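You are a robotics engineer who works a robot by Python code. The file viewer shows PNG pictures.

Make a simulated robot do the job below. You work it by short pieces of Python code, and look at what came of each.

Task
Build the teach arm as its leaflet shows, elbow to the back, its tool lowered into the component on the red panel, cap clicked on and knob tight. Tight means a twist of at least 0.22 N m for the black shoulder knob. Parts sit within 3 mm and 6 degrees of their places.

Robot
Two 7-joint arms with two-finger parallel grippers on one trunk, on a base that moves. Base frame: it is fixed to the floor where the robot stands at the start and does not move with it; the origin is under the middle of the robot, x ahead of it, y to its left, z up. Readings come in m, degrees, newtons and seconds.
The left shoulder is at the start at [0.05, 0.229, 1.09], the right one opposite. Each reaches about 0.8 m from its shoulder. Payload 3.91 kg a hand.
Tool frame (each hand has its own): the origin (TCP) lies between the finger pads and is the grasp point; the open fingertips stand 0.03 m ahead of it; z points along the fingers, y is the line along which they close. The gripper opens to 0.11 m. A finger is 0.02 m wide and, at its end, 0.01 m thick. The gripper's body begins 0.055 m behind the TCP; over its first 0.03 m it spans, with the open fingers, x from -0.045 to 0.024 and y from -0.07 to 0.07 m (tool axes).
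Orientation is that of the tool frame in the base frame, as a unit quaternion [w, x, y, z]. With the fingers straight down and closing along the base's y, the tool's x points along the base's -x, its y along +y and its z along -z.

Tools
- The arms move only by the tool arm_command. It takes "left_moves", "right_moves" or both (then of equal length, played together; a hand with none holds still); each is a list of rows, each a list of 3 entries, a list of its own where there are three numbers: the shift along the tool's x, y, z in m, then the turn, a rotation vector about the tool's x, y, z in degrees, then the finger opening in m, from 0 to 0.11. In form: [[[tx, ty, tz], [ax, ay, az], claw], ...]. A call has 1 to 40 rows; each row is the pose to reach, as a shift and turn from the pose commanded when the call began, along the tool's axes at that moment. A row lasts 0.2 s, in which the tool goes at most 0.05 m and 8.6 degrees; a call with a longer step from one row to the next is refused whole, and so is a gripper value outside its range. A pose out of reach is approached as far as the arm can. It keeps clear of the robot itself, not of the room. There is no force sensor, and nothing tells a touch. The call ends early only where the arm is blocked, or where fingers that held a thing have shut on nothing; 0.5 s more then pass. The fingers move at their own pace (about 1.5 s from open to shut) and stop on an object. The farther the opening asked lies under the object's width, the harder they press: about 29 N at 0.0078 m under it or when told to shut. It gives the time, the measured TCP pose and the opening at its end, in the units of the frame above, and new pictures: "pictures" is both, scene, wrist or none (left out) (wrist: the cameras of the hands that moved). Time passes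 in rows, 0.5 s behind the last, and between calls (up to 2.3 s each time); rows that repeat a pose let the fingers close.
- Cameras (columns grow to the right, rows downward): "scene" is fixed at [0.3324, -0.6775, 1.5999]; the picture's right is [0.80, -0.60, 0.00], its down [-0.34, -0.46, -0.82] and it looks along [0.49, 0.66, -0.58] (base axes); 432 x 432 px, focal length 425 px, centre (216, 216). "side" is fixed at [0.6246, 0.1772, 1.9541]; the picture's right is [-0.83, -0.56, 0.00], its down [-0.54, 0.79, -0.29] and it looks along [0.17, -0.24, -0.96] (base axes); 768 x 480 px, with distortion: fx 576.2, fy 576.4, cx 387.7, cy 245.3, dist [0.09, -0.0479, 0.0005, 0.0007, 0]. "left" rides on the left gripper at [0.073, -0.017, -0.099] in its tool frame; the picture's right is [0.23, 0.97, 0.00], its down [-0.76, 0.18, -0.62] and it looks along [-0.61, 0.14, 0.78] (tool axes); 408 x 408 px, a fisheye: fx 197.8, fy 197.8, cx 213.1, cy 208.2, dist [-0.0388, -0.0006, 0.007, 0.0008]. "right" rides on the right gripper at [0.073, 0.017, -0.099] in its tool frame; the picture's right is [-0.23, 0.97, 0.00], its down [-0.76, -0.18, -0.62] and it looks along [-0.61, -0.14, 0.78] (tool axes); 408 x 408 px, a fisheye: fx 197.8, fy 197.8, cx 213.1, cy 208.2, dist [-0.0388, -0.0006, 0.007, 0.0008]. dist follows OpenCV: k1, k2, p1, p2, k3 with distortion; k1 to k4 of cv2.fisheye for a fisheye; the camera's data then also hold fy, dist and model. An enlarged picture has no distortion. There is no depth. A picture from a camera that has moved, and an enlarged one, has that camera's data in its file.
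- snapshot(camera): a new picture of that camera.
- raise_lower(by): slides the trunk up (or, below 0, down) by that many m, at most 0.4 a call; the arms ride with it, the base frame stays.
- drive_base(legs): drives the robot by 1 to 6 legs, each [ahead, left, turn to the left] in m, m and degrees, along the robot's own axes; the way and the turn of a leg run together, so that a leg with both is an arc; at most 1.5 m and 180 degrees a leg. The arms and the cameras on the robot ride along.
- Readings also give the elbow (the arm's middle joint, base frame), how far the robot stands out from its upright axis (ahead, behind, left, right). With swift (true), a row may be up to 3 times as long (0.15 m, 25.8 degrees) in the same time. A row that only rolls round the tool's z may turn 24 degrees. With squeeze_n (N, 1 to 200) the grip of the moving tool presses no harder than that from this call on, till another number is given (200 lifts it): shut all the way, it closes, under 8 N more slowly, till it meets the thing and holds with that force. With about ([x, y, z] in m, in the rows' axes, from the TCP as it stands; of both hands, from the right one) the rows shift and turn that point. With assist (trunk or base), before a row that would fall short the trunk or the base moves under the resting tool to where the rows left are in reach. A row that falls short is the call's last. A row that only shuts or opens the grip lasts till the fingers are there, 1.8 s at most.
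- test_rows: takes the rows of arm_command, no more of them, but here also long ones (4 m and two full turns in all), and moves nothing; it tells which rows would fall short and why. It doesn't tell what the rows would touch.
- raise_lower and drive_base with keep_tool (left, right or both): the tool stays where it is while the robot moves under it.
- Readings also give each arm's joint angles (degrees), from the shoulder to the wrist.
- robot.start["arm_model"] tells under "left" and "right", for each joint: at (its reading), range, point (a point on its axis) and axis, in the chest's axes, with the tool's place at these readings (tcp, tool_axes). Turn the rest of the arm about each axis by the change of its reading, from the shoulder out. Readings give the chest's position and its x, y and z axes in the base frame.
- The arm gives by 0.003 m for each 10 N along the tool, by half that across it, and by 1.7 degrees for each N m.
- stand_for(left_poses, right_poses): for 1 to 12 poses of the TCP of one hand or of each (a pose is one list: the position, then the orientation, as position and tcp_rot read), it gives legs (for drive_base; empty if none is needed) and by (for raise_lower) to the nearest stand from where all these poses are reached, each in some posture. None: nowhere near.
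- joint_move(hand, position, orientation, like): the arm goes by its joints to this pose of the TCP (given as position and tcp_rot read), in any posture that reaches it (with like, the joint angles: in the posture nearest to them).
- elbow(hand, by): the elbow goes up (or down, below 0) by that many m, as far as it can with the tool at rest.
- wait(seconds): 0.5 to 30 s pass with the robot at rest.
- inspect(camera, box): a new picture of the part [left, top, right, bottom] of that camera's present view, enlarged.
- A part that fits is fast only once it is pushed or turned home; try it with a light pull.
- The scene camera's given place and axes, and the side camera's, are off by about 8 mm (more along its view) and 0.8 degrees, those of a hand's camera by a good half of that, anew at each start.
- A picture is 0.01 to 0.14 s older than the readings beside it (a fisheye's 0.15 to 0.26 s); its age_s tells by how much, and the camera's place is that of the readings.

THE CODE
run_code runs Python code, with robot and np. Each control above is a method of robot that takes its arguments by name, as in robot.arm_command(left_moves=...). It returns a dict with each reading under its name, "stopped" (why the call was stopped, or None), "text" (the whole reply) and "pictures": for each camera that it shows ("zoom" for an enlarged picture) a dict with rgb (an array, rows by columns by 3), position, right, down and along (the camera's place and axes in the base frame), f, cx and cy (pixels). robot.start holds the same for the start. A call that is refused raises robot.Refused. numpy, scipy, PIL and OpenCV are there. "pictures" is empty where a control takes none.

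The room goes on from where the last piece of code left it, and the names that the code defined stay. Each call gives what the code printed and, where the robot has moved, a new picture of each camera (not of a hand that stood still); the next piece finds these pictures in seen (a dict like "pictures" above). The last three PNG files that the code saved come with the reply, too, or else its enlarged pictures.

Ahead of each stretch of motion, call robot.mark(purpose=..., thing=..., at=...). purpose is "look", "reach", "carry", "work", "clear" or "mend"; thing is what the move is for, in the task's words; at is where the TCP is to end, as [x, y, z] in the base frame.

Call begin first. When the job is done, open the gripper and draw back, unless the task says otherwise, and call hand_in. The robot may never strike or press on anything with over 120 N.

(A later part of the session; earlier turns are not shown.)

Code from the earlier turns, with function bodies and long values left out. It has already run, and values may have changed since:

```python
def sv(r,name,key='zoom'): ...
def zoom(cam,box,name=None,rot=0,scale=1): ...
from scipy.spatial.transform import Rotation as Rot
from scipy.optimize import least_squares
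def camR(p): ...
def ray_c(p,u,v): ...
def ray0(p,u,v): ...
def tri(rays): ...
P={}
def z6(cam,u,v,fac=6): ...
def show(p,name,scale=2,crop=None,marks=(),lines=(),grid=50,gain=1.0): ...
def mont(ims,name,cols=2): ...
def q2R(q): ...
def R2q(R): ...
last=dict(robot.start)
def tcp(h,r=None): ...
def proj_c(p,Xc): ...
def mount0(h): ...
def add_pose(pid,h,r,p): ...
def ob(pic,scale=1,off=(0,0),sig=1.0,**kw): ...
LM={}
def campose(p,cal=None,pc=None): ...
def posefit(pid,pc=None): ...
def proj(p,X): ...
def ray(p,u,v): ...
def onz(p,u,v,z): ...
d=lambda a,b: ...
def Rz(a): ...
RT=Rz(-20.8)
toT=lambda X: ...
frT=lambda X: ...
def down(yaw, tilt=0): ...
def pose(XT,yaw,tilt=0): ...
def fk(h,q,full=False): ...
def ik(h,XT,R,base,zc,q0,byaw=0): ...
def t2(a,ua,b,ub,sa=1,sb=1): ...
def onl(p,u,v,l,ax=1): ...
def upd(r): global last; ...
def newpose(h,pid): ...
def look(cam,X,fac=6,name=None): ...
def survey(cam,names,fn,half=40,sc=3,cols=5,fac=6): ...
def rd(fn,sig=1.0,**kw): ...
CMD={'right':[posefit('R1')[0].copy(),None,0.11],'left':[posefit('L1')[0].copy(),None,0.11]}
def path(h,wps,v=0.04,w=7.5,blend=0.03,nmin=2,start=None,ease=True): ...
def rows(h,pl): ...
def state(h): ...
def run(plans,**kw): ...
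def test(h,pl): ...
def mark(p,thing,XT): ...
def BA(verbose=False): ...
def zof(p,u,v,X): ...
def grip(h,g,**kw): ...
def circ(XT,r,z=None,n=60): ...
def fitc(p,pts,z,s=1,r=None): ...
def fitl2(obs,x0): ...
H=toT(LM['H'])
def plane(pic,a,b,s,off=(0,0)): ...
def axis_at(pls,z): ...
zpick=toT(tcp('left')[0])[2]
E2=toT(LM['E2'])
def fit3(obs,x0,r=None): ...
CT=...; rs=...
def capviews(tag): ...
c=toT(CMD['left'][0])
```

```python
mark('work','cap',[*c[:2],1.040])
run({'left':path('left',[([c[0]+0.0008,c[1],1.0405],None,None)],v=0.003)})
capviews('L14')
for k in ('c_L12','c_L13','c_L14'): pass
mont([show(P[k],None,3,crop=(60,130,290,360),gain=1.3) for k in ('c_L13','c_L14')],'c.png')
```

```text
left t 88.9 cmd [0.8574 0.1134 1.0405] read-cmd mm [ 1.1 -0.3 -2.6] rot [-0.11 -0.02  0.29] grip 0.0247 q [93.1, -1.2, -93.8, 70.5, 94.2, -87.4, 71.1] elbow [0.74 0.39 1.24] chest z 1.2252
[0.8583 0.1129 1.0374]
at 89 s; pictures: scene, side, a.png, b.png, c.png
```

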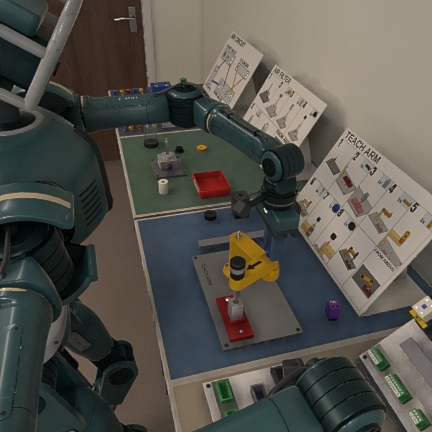

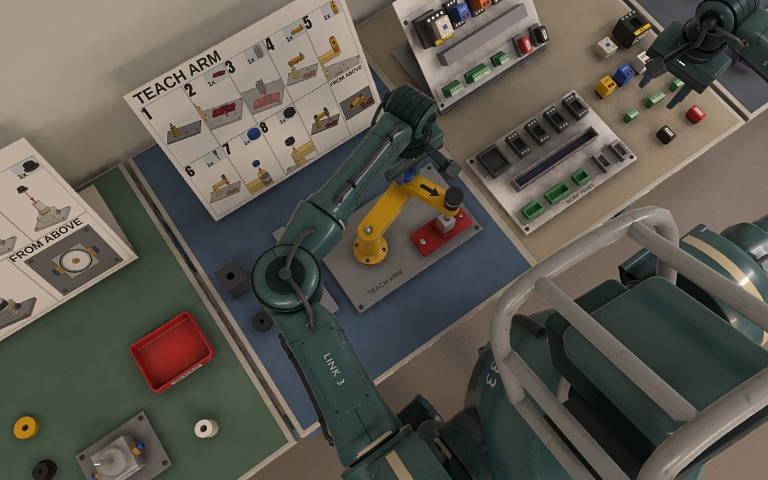

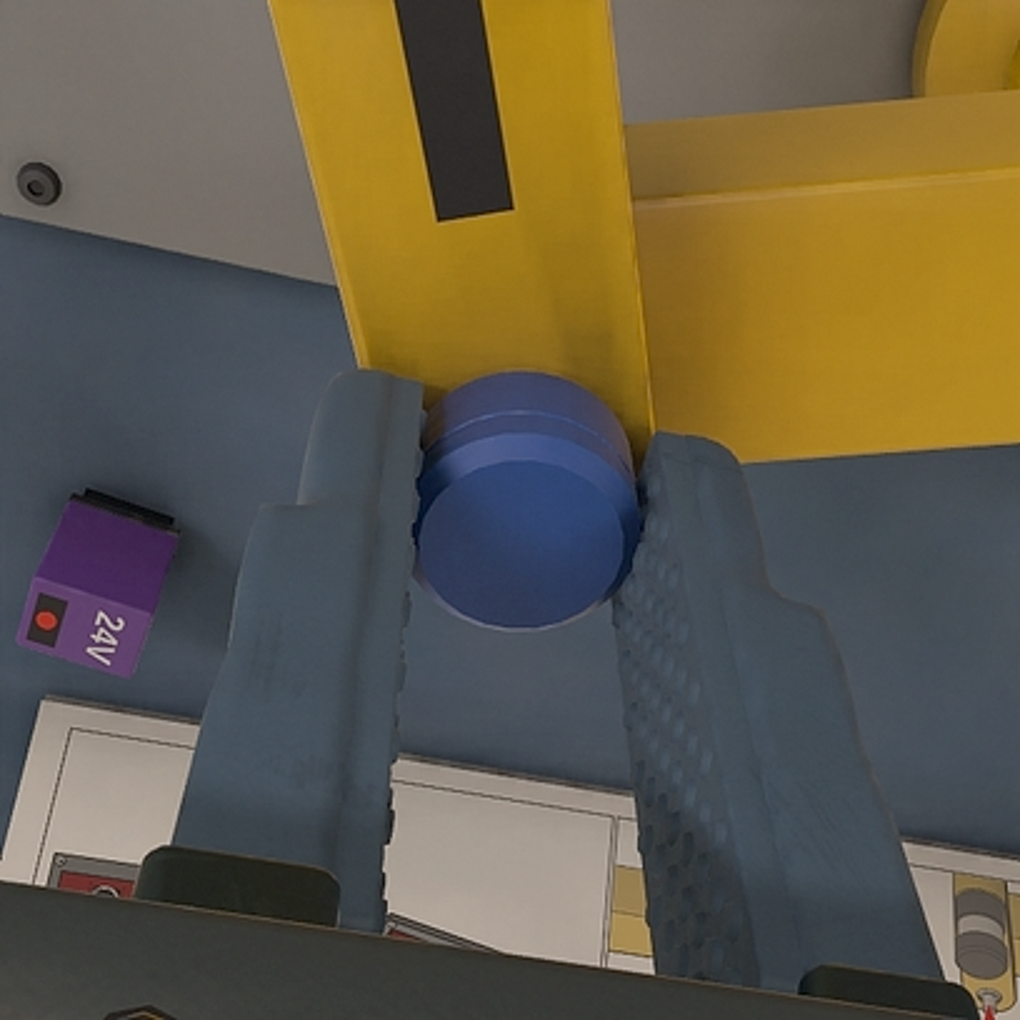

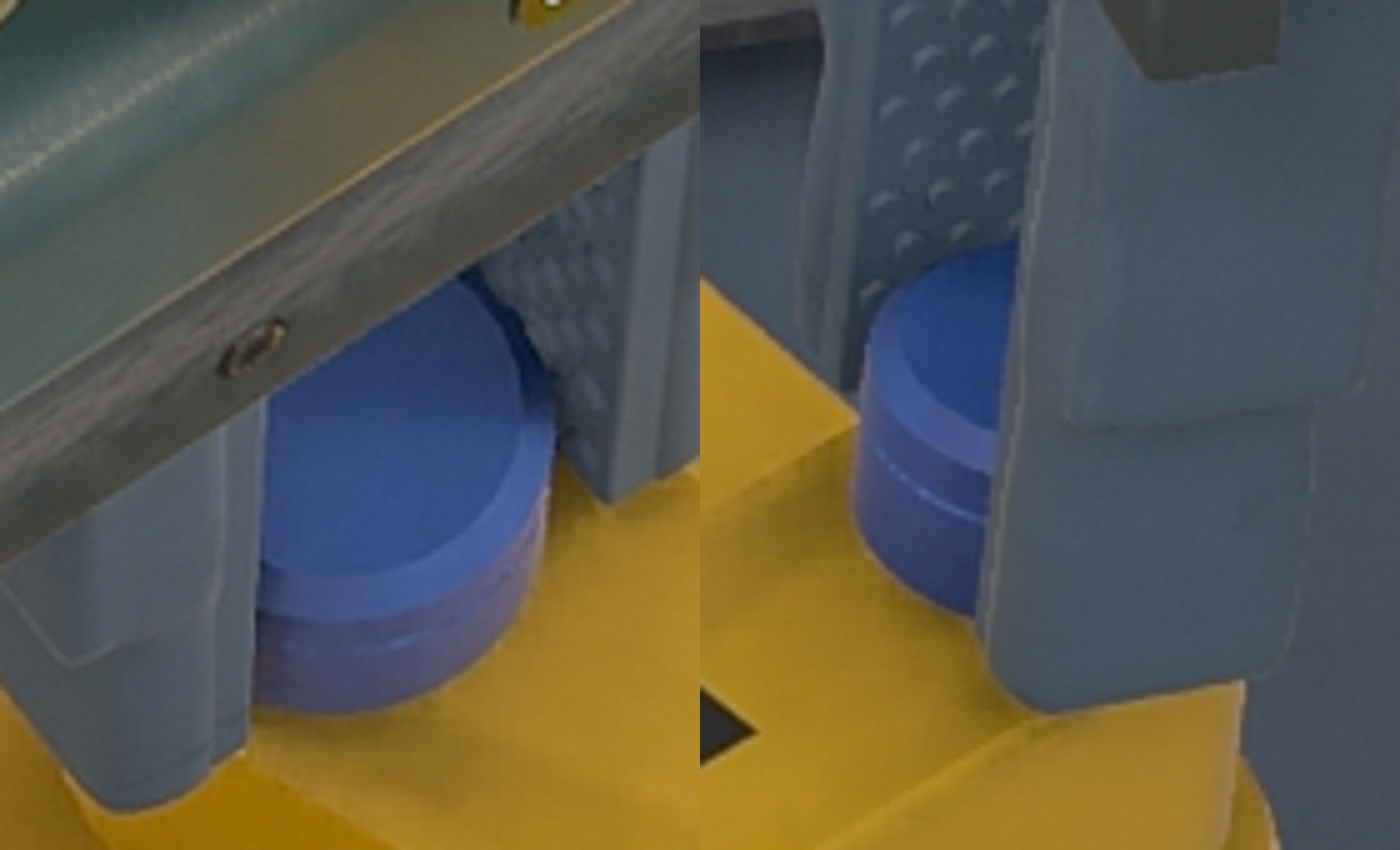

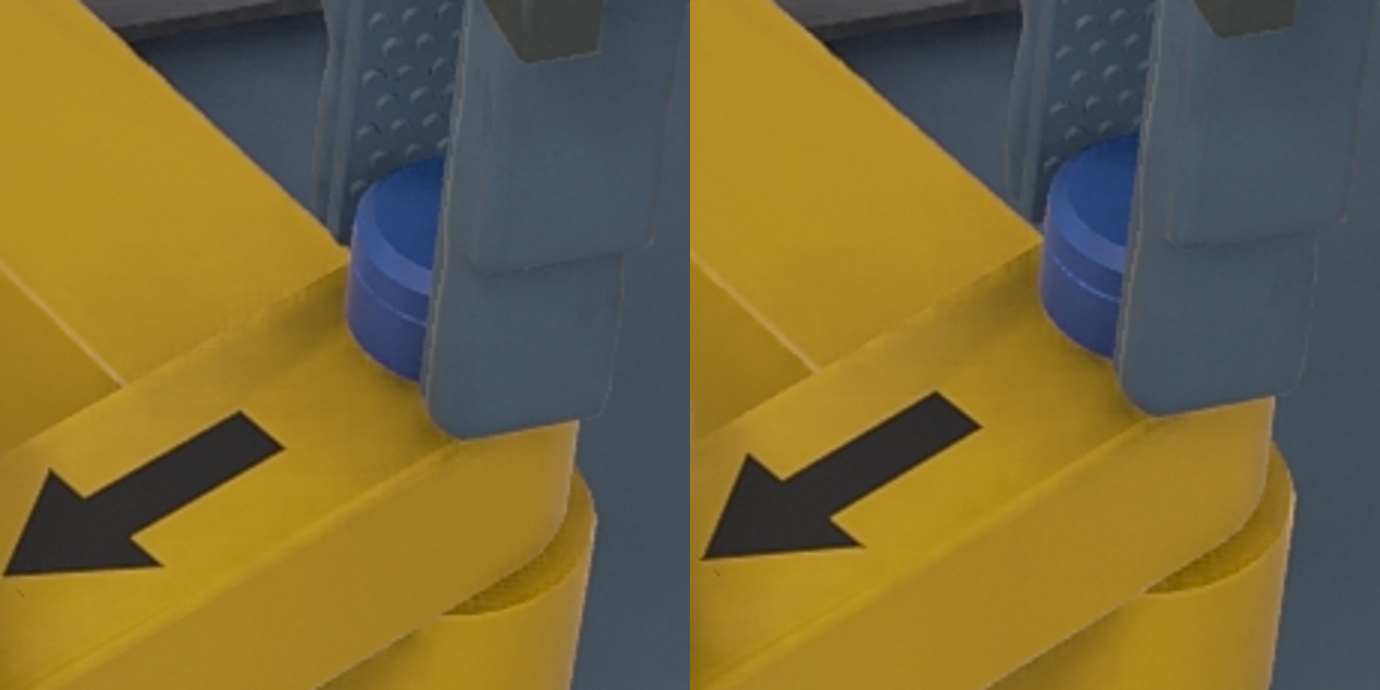

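```python
c=toT(CMD['left'][0]); c[2]=1.0365; Rl=CMD['left'][1]; kn=toT(LM['knob']); st=toT(LM['stud']); print(kn,st)
mark('clear','cap',c+[0,0,0.05])
run({'left':[(frT(c),Rl,0.0),(frT(c),Rl,0.0),(frT(c),Rl,0.045),(frT(c),Rl,0.045)]})
assert last['left_gripper_width']>0.035
YK=85
pl=path('left',[(c+[0,0,0.05],None,None),([0.83,0.33,1.06],down(50),0.058),([*kn[:2],0.99],down(YK),None),([*kn[:2],0.922],None,None)],v=[0.022,0.04,0.04,0.022],blend=0.02)
test('left',pl+path('left',[([*kn[:2],0.884],None,None),([*kn[:2],1.0],None,None),([*st[:2],1.05],None,None),([*st[:2],1.02],None,None),([*st[:2],1.02],down(-30),None),([*st[:2],1.02],down(-130),None),([*st[:2],1.015],down(-225),None)],start=pl[-1]))
mark('reach','black shoulder knob',[*kn[:2],0.8845])
run({'left':pl})
newpose('left','L15')
p=look('left',LM['knob'],3,'L15_k'); i1=show(p,None,2,marks=proj(p,[LM[k] for k in('knob','hA','hB','hB0')]),gain=1.6)
p=look('scene',LM['knob'],6,'c_L15'); i2=show(p,None,4,crop=(136,116,296,320),marks=proj(p,[LM['knob']]),gain=1.6); mont([i1,i2],'a.png')
survey('left',['hA','hB','hB0','hC'],'b.png',half=60,sc=2,cols=4)
p=look('scene',frT(H+[0.03,0.02,-0.02]),4.5,'c_L15b'); show(p,'c.png',2.5,marks=proj(p,[LM[k] for k in('nA','nB','nC','nD','ztip','stud')]),gain=1.3)
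```

```text
[0.8206 0.4726 0.8696] [0.8221 0.2215 0.9915]
left t 90.2 cmd [0.8574 0.1134 1.0365] read-cmd mm [ 0.3 -2.4 -0.6] rot [-0.15  0.2   0.18] grip 0.0445 q [92.7, -1.3, -93.8, 70.2, 94.1, -87.2, 70.8] elbow [0.74 0.39 1.24] chest z 1.2253
left hand would fall short: row 37, 38, 39, 40 (row 37: joint 3, 7 at its end (1 is at the shoulder); short by 0.001 m and 50.0 degrees; another posture of the arm reaches the last pose; with assist the robot looks for a place from which the rows are in reach)
left t 94.5 cmd [0.8206 0.4726 0.922 ] read-cmd mm [-0.5 -2.8  0.9] rot [-0.23 -0.11 -0.35] grip 0.0579 q [85.1, 57.5, -104.4, 103.5, 82.9, -72.5, 131.5] elbow [0.61 0.66 1.21] chest z 1.2254
at 94 s; pictures: scene, left, side, a.png, b.png, c.png
```

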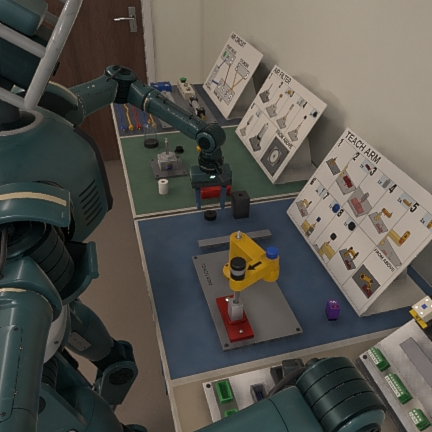

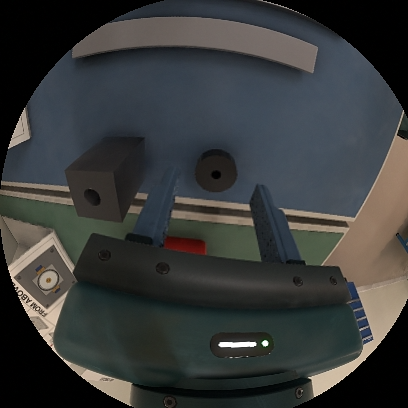

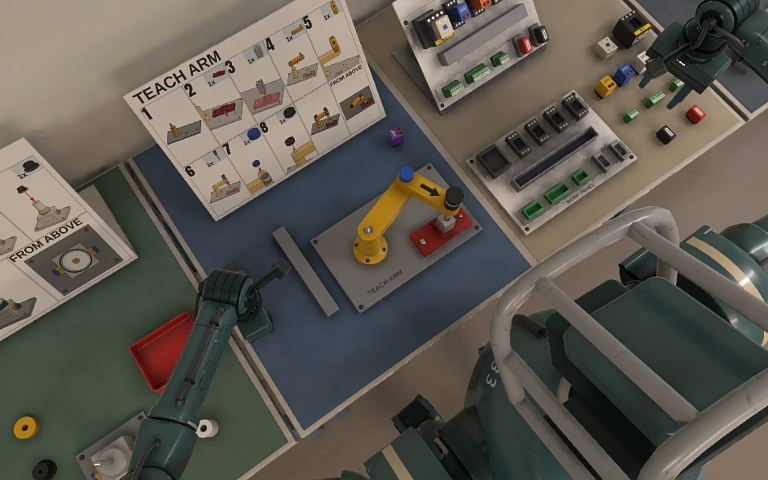

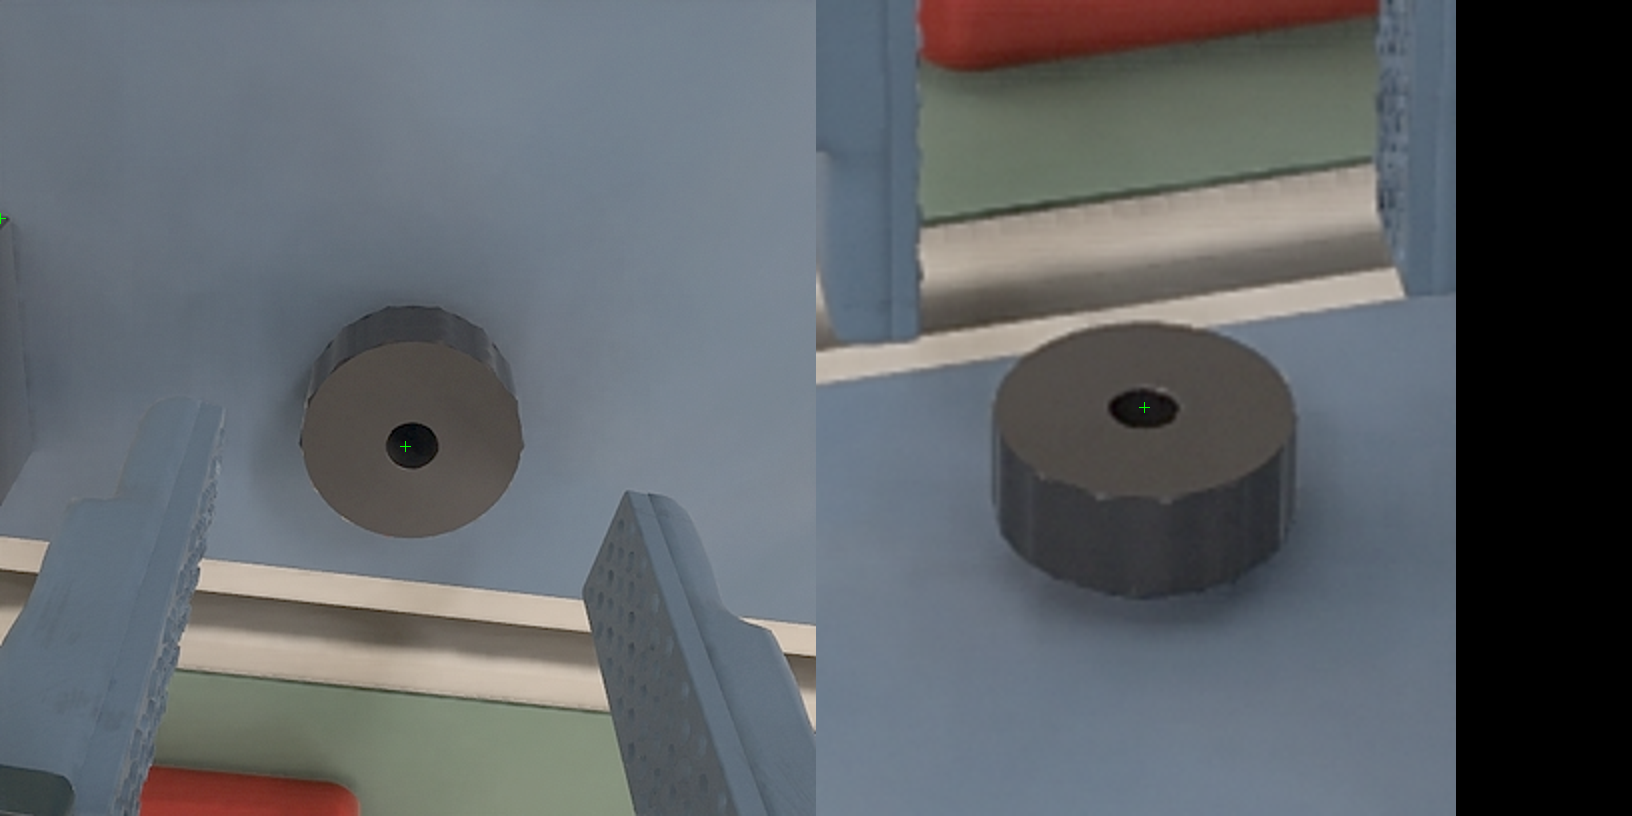

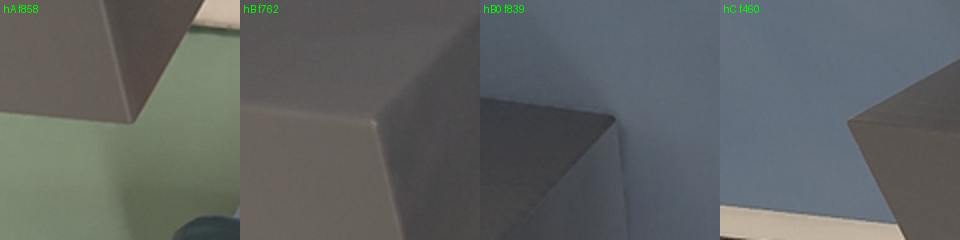

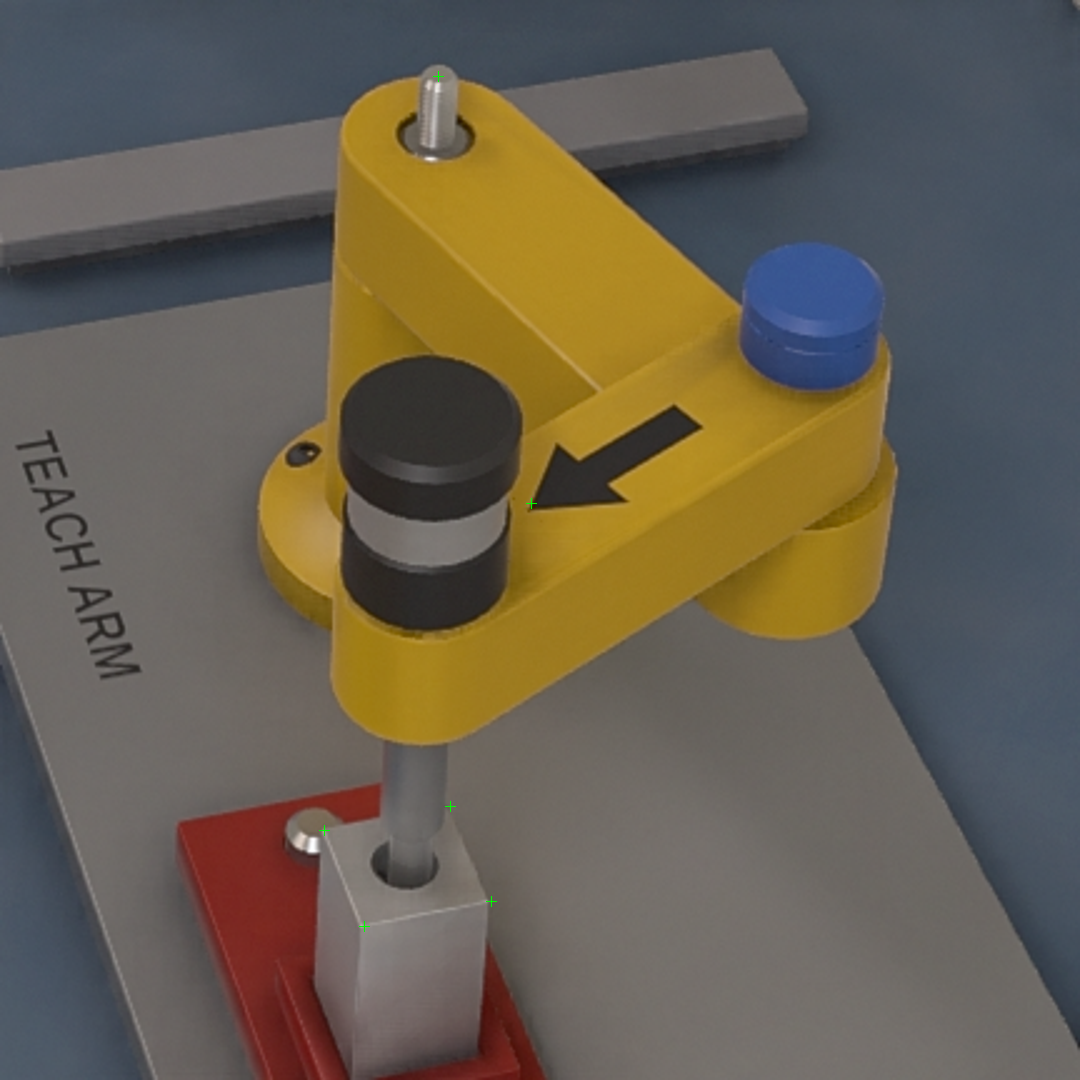

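```python
rd('b.png',sig=1.5,hA=(133,122),hB=(375,123),hB0=(614,116),hC=(848,122)); ob('L15_k',2,sig=0.7,knob=(412,445.5))
BA(); kn=toT(LM['knob']); st=toT(LM['stud']); t,R=posefit('L15'); e=t-CMD['left'][0]; print(kn,st,'pose-cmd',toT(e)*1000,Rot.from_matrix(RT.T@R@CMD['left'][1].T@RT).as_rotvec(degrees=True))
CMD['left'][0]=CMD['left'][0]+e
mark('reach','black shoulder knob',[*kn[:2],0.8845])
run({'left':path('left',[([*kn[:2],0.8845],None,0.052)],v=0.012)})
grip('left',0.0); zpick=toT(tcp('left')[0])[2]
assert 0.035<last['left_gripper_width']<0.043
mark('carry','black shoulder knob',[*st[:2],1.025])
run({'left':path('left',[([*kn[:2],0.94],None,None),([kn[0],kn[1]-.03,1.04],None,None),([st[0],st[1]+.05,1.055],None,None),([*st[:2],1.053],None,None),([*st[:2],1.029],None,None)],v=[0.022,0.04,0.04,0.025,0.011],blend=0.02)})
def kviews(tag,z=1.0):
    newpose('left',tag); X=frT([*st[:2],z])
    p=look('left',X,3,tag+'_k'); show(p,'a.png',2.5,marks=proj(p,[LM[k] for k in('stud','f2','f3')]),gain=1.5)
    X=frT([*st[:2],1.0])
    p=look('scene',X,6,'c_'+tag); i2=show(p,None,4,crop=(126,126,306,306),marks=proj(p,[LM['stud']]),gain=1.5)
    p=look('side',X,6,'s_'+tag); i1=show(p,None,4,crop=(294,150,474,330),marks=proj(p,[LM['stud']]),gain=1.5); mont([i1,i2],'b.png')
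    t,R=posefit(tag); print(toT(t),'rot-cmd',Rot.from_matrix(RT.T@R@CMD['left'][1].T@RT).as_rotvec(degrees=True))
kviews('L16')
survey('left',['p1','sc3','sc4','sc1','sc2','f3'],'c.png',half=60,sc=2,cols=3)
```

```text
rms 0.54 bad [('s_sock', 'p2', [-0.1, 2.4]), ('s_R8', 'vh', [-1.0, 2.3]), ('R4_c4', 'c4', [0.1, 3.0]), ('R7_l1', 'p2', [1.3, 0.1]), ('L8_t', 'stud', [1.7, 1.2])] finger res [-0.7 -0.5  0.7  0.3 -0.7  0.8 -1.   1.5  1.7 -0.   1.4  1.  -0.5 -0.8 -1.2  0.4]
scene [6.5 3.6 0.4] [-0.81  0.22 -0.94] sd [1.  1.  1.2]
side [-2.2 -2.8  5.8] [ 0.55 -0.24  0.19] sd [1.4 1.3 1. ]
left [ 5.2 -4.4  0.6] [ 0.   -0.03  0.1 ] sd [0.3 0.3 0.4]
right [-1.5 -0.2  3.3] [-0.08  0.28 -0.02] sd [0.3 0.3 0.4]
sd p1 [0.2475 0.243  0.5157]
[0.8204 0.4725 0.8697] [0.822  0.2214 0.9915] pose-cmd [-0.1648 -2.298   0.3187] [-0.1451 -0.0207 -0.2893]
left t 95.8 cmd [0.8204 0.4725 0.8845] read-cmd mm [0.2 1.2 0.4] rot [-0.02  0.16 -0.09] grip 0.0533 q [80.4, 55.9, -105.4, 100.0, 80.2, -68.2, 130.8] elbow [0.61 0.66 1.19] chest z 1.2254
left t 97.0 cmd [0.8204 0.4725 0.8845] read-cmd mm [0.4 0.8 0.9] rot [-0.09  0.07 -0.09] grip 0.0363 q [81.5, 55.7, -106.7, 100.1, 80.6, -67.6, 131.0] elbow [0.62 0.66 1.19] chest z 1.2256
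left t 100.6 cmd [0.822  0.2214 1.029 ] read-cmd mm [ 1.6 -0.3  0.1] rot [-0.09  0.07 -0.09] grip 0.0363 q [95.1, 20.5, -97.5, 96.6, 94.1, -83.6, 159.7] elbow [0.73 0.5  1.25] chest z 1.2255
[0.8232 0.2218 1.0283] rot-cmd [-0.0679  0.0529 -0.2065]
at 101 s; pictures: scene, left, side, a.png, b.png, c.png
```

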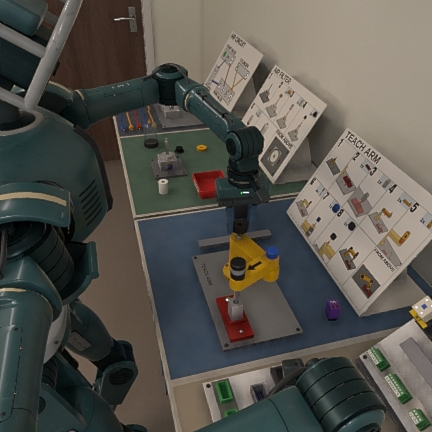

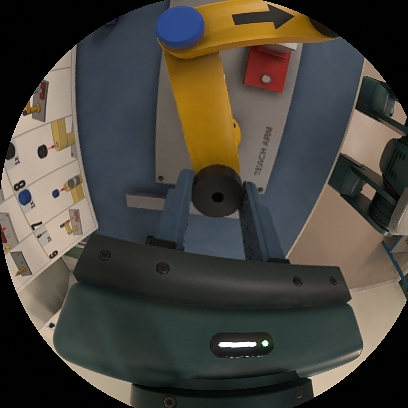

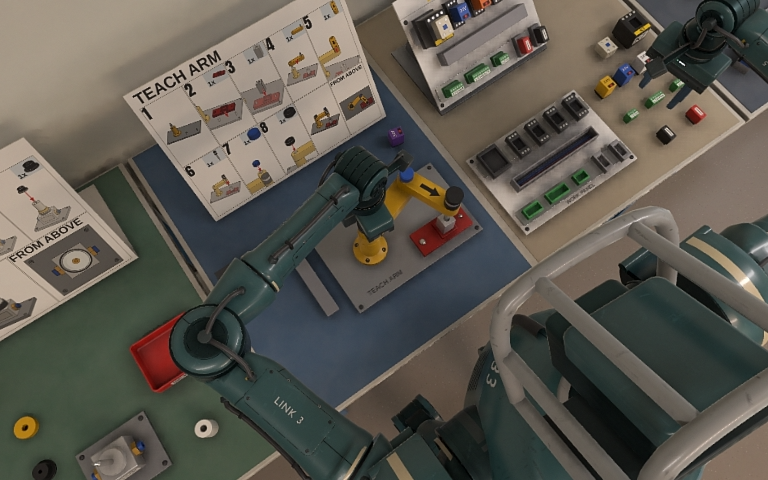

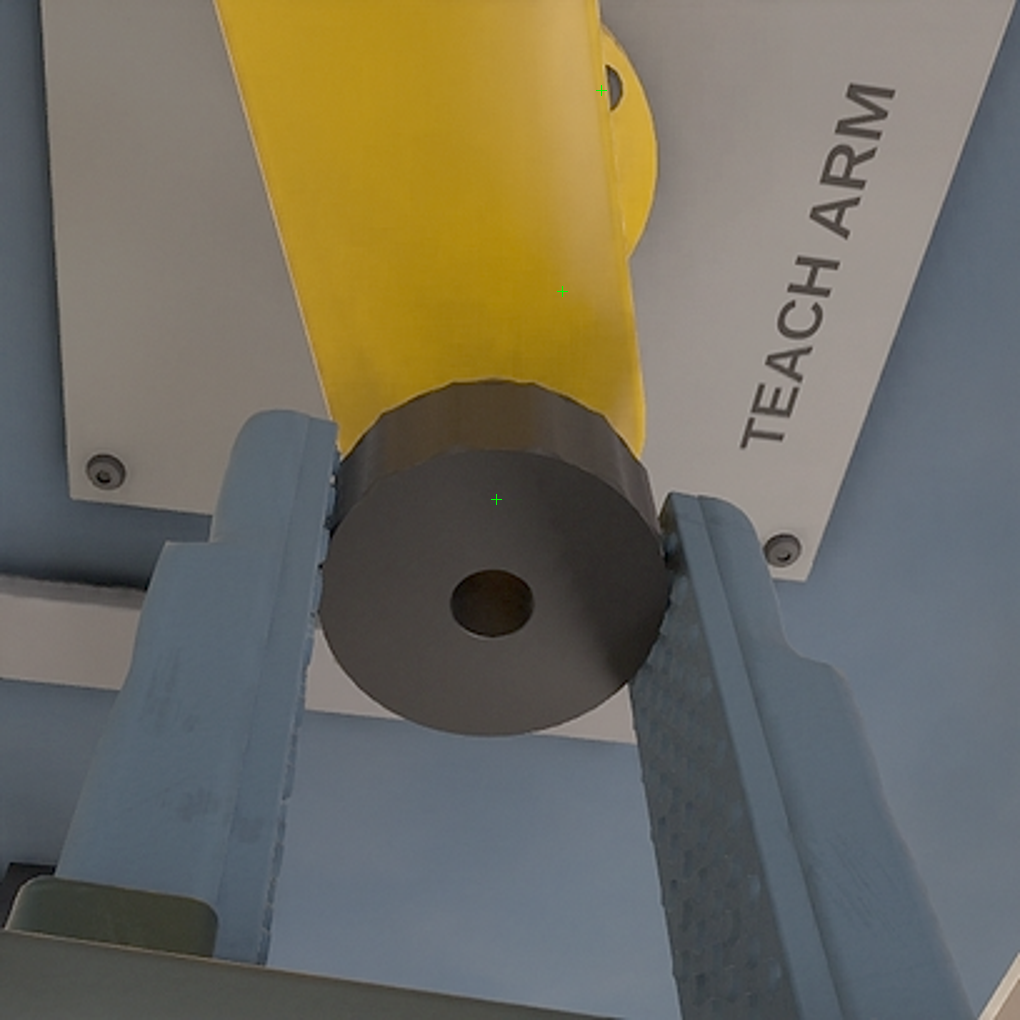

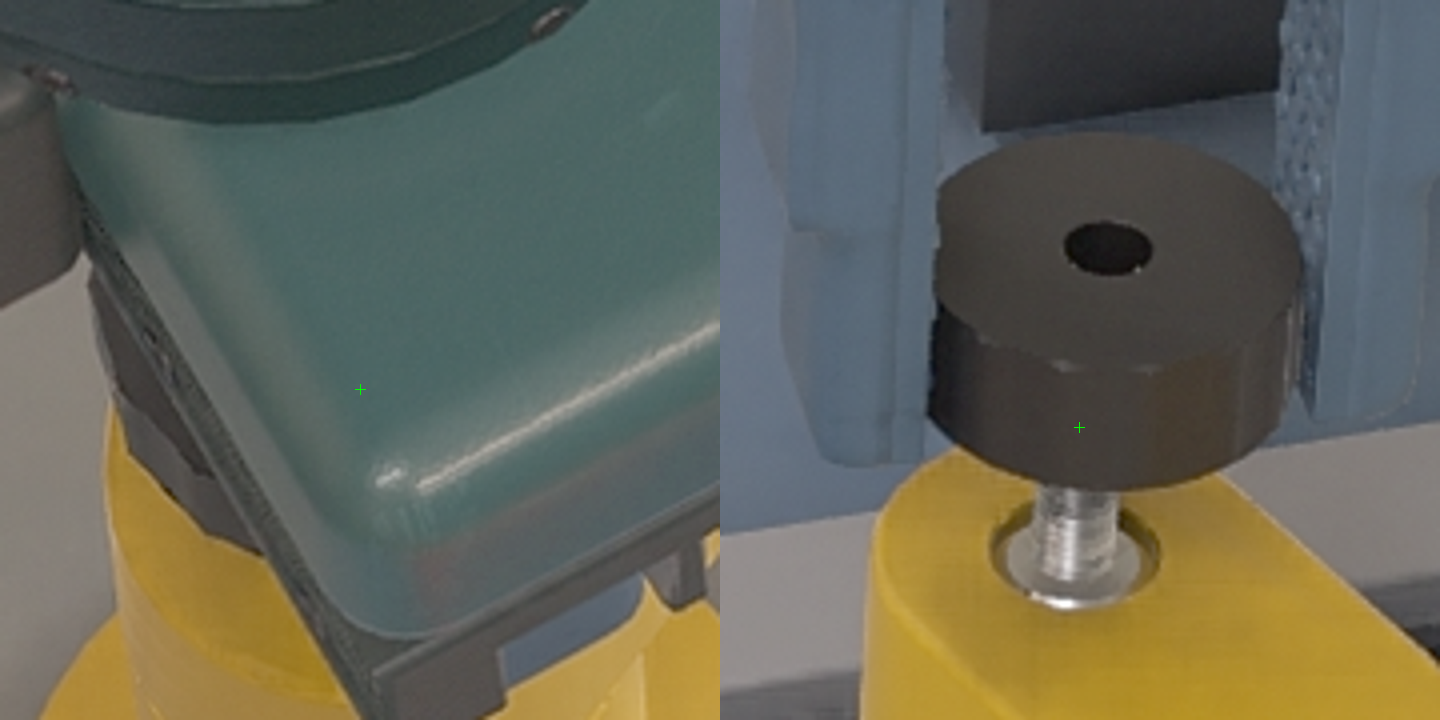

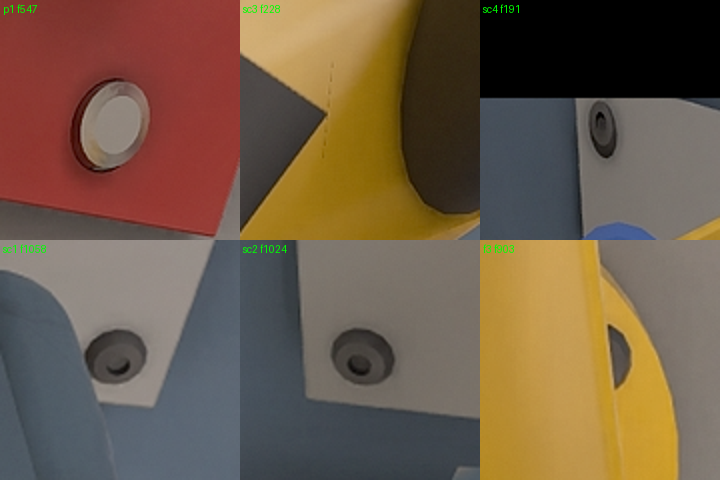

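```python
rd('c.png',sig=1.0,p1=(118,124),sc4=(601,123),sc1=(118,365),sc2=(359,365))
BA(); st=toT(LM['stud']); kn=toT(LM['knob'])
r0=fitc(P['L15_k'],[(303,440),(521,447),(412,342),(412,538),(336,372),(490,511)],kn[2],2); print(r0,kn)
t,R=posefit('L16'); zk=t[2]-(0.885-kn[2]); print('zk',zk,toT(t))
rim=[(322,600),(668,605),(497,449),(490,736),(375,495),(612,700)]
print(fitc(P['L16_k'],rim,zk,2.5),toT(onz(P['L16_k'],492/2.5,603.5/2.5,zk)),toT(onz(P['c_L16'],126+(1108-720)/4,126+248/4,zk)))
print(fit3([('L16_k',2.5,(0,0),rim),('s_L16',4,(294,150),[(91,285),(112,375),(150,440),(208,478)]),('c_L16',4,(126-180,126),[(1100,133),(1299,262),(1110,370),(970,165),(975,338),(1250,185)])],[*st[:2],zk,0.018]))
print(st)
```

```text
rms 0.54 bad [('s_sock', 'p2', [-0.1, 2.4]), ('s_R8', 'vh', [-1.0, 2.4]), ('R4_c4', 'c4', [0.1, 3.0]), ('R7_l1', 'p2', [1.3, 0.1]), ('L8_t', 'stud', [1.8, 1.2])] finger res [-0.6 -0.5  0.8  0.3 -0.8  0.8 -1.   1.5  1.6  0.   1.4  1.  -0.6 -0.8 -1.3  0.5]
scene [6.6 3.6 0.5] [-0.81  0.22 -0.94] sd [1.  1.  1.2]
side [-2.2 -2.8  5.9] [ 0.54 -0.24  0.19] sd [1.4 1.3 1. ]
left [ 5.2 -4.3  0.5] [ 0.02 -0.03  0.1 ] sd [0.3 0.3 0.4]
right [-1.4 -0.2  3.3] [-0.08  0.28 -0.02] sd [0.3 0.3 0.4]
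sd p1 [0.2339 0.23   0.5058]
(array([0.8202, 0.4728, 0.0184]), np.float64(0.00024037481441360753)) [0.8203 0.4726 0.8697]
zk 1.0126916433228563 [0.8232 0.2214 1.028 ]
(array([0.8224, 0.2214, 0.0186]), np.float64(0.0002053919015711607)) [0.8229 0.2212 1.0127] [0.824  0.2219 1.0127]
(array([0.8228, 0.221 , 1.0133, 0.0186]), array([-0.3 ,  0.04,  0.15, -0.06, -0.4 ,  0.32,  0.17,  0.05,  0.31, -0.29,  0.32,  0.45, -0.03, -0.65,  0.02, -0.12]))
[0.822  0.2215 0.9916]
at 101 s; pictures: none, as the robot has not moved
```

```python
c=toT(CMD['left'][0])+[-0.0013,0.0002,0]
mark('carry','black shoulder knob',c+[0,0,-0.006])
run({'left':path('left',[(c+[0,0,-0.0005],None,None),(c+[0,0,-0.006],None,None)],v=0.0018,blend=0.0004,ease=False)})
kviews('L17')
```

```text
left t 101.8 cmd [0.8207 0.2216 1.023 ] read-cmd mm [0.7 1.5 0. ] rot [-0.09  0.07 -0.09] grip 0.0363 q [94.6, 20.7, -97.9, 97.2, 93.5, -83.2, 160.0] elbow [0.73 0.51 1.25] chest z 1.2255
[0.8218 0.2225 1.0226] rot-cmd [-0.0684  0.0715 -0.1708]
at 102 s; pictures: scene, left, side, a.png, b.png
```

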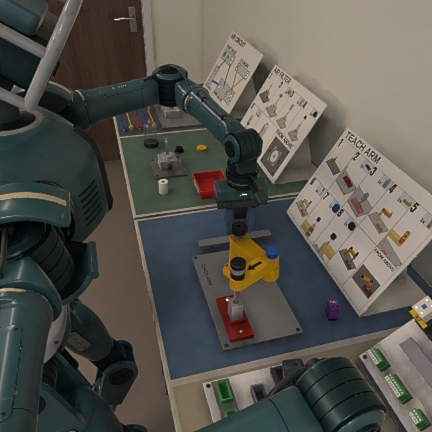

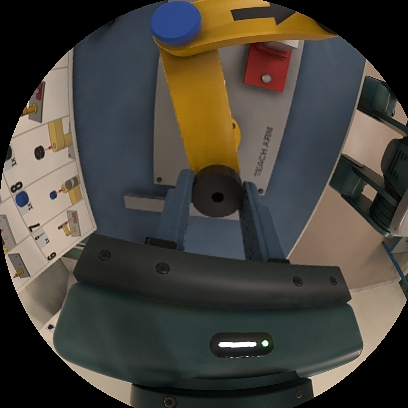

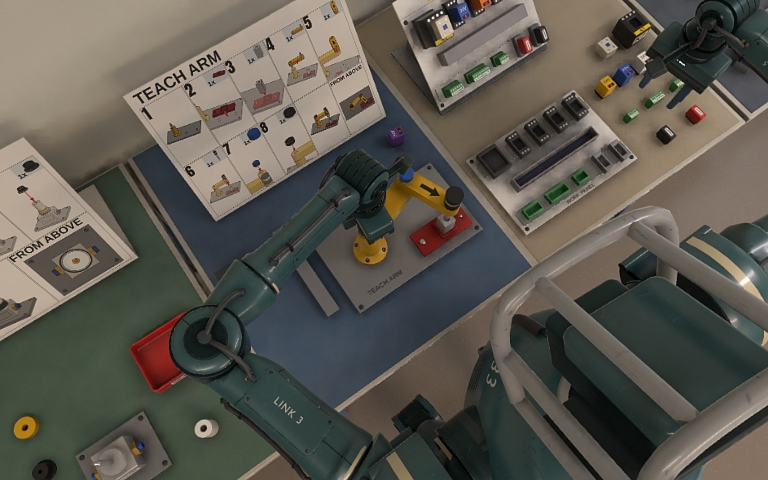

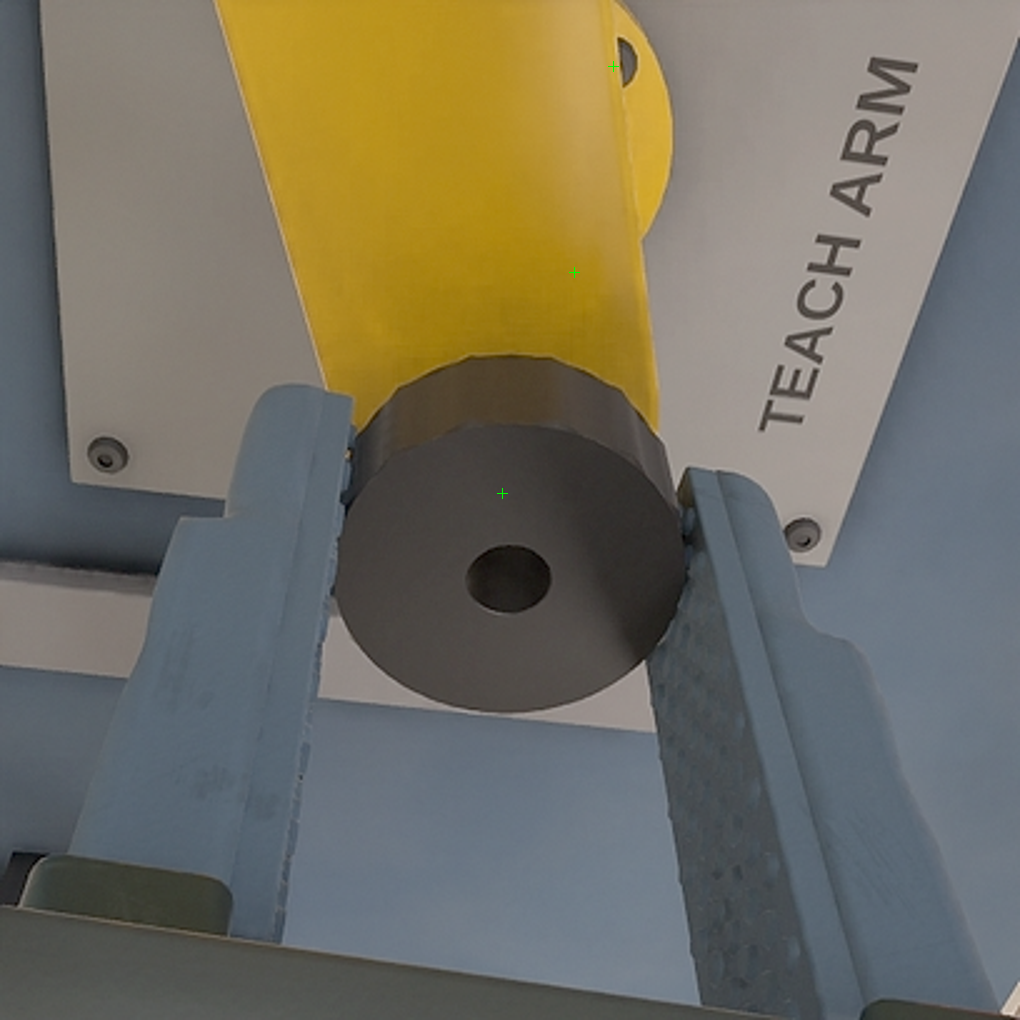

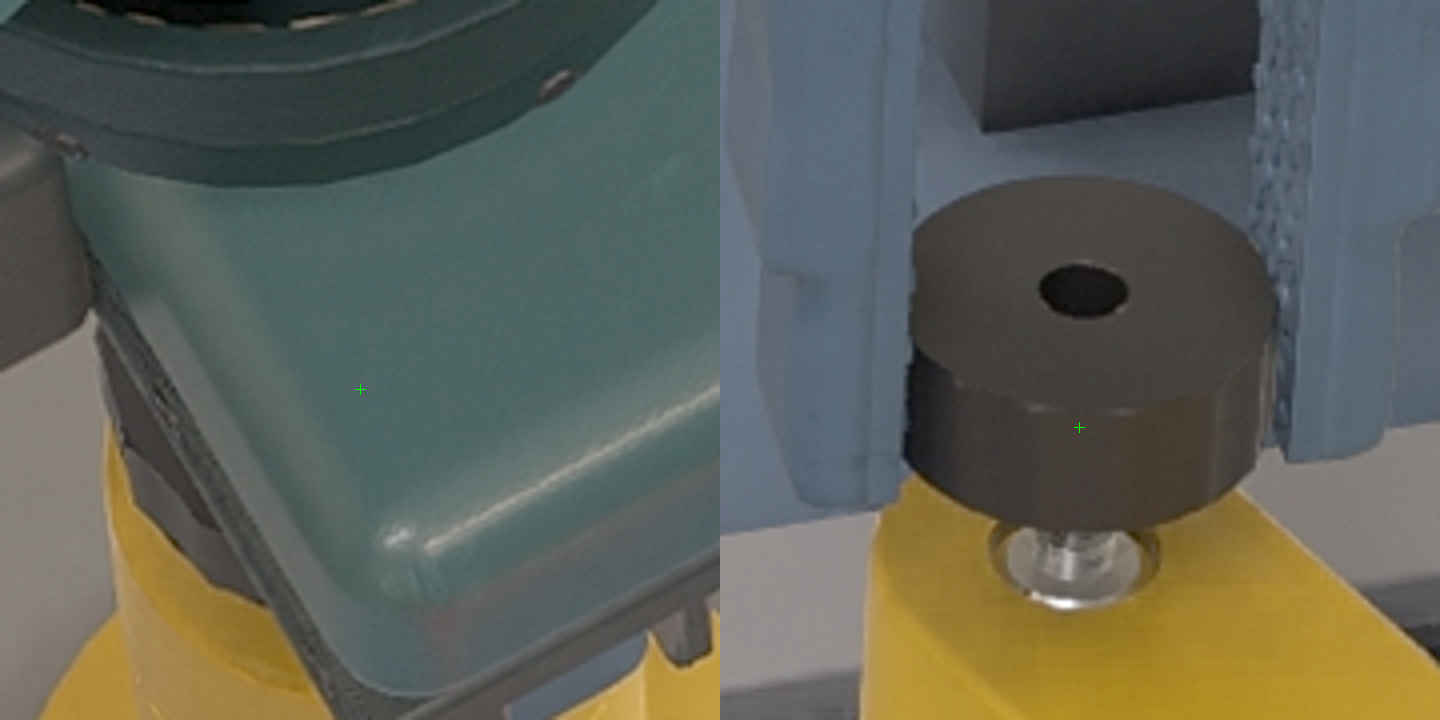

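```python
c=toT(CMD['left'][0])+[0.0003,-0.0004,0]
mark('carry','black shoulder knob',[*c[:2],1.013])
run({'left':path('left',[([*c[:2],1.013],None,None)],v=0.003)})
kviews('L18')
```

```text
left t 103.1 cmd [0.821  0.2212 1.013 ] read-cmd mm [1.1 2.2 1.1] rot [ 0.04 -0.32 -0.29] grip 0.0363 q [93.7, 20.6, -98.4, 97.1, 92.4, -82.5, 160.2] elbow [0.73 0.51 1.24] chest z 1.2255
[0.8222 0.223  1.0137] rot-cmd [ 0.0061 -0.2464 -0.1893]
at 103 s; pictures: scene, left, side, a.png, b.png
```

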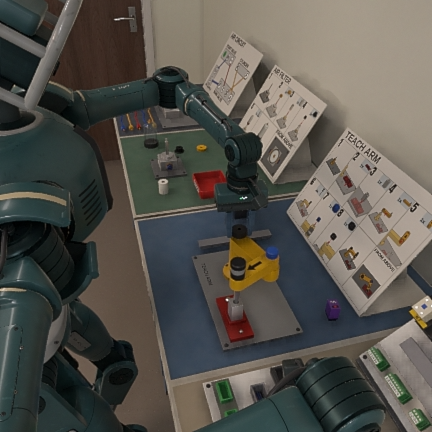

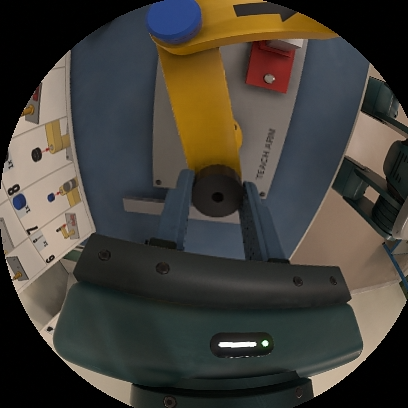

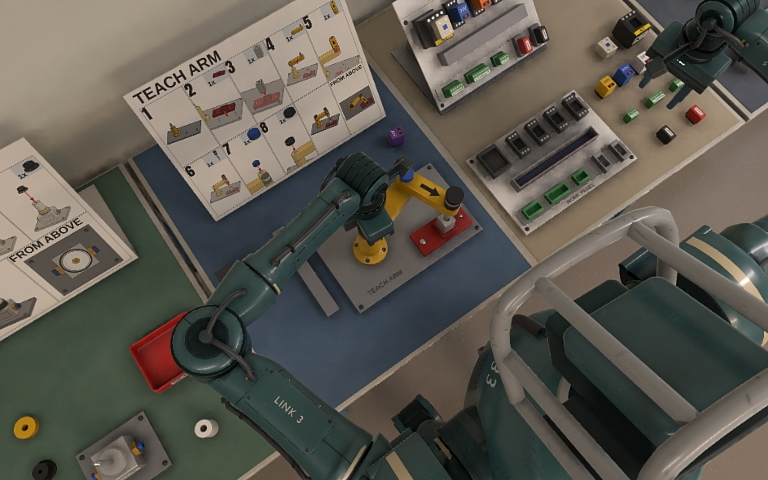

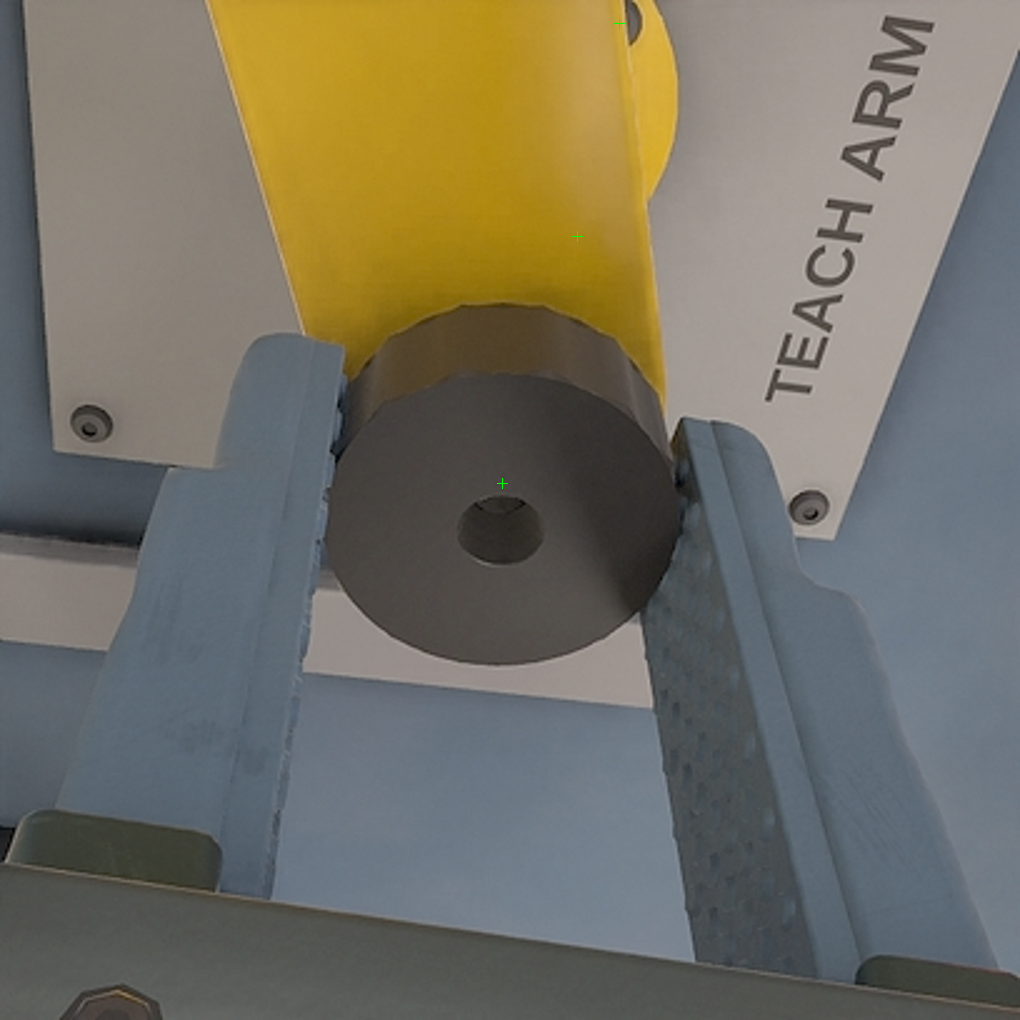

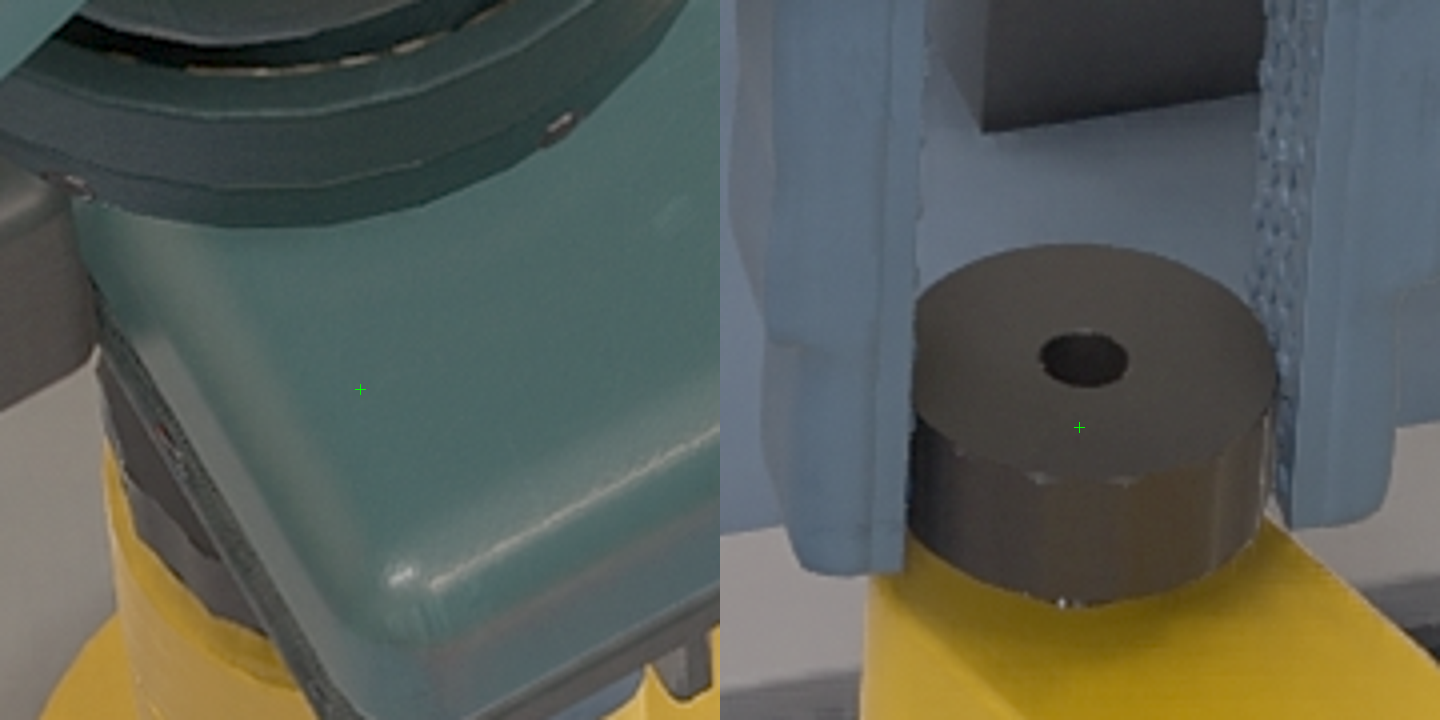

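```python
YC=YK; LOG=[]
def turn(deg,z,step=16,dxy=(0,0),**kw):
    global YC
    c=toT(CMD['left'][0]); n=max(1,int(np.ceil(abs(deg)/step))); tg=np.array([c[0]+dxy[0],c[1]+dxy[1],z]); g=CMD['left'][2]
    pl=[(frT(c+(tg-c)*k/n),down(YC-deg*k/n),g) for k in range(1,n+1)]
    r=run({'left':pl},**kw); YC-=deg
    tag='K%d'%len(LOG); newpose('left',tag); t,R=posefit(tag); lag=Rot.from_matrix(RT.T@R@CMD['left'][1].T@RT).as_rotvec(degrees=True)
    LOG.append((YC,toT(t),lag)); print('yaw',YC,toT(t),'lag',lag.round(2)); return lag[2]
mark('work','black shoulder knob',[*st[:2],1.009])
turn(160,1.0105,dxy=(0,-0.0006),squeeze_n=16)
kviews('L19')
```

```text
left t 105.5 cmd [0.821  0.2206 1.0105] read-cmd mm [0.4 1.1 3.3] rot [-0.51  0.    0.29] grip 0.0366 q [92.2, 20.5, -96.8, 96.7, 91.4, -83.4, 0.7] elbow [0.73 0.5  1.24] chest z 1.226
yaw -75 [0.8218 0.2214 1.013 ] lag [-0.44 -0.07  0.33]
[0.8218 0.2214 1.013 ] rot-cmd [-0.4394 -0.0699  0.3312]
at 106 s; pictures: scene, left, side, a.png, b.png
```

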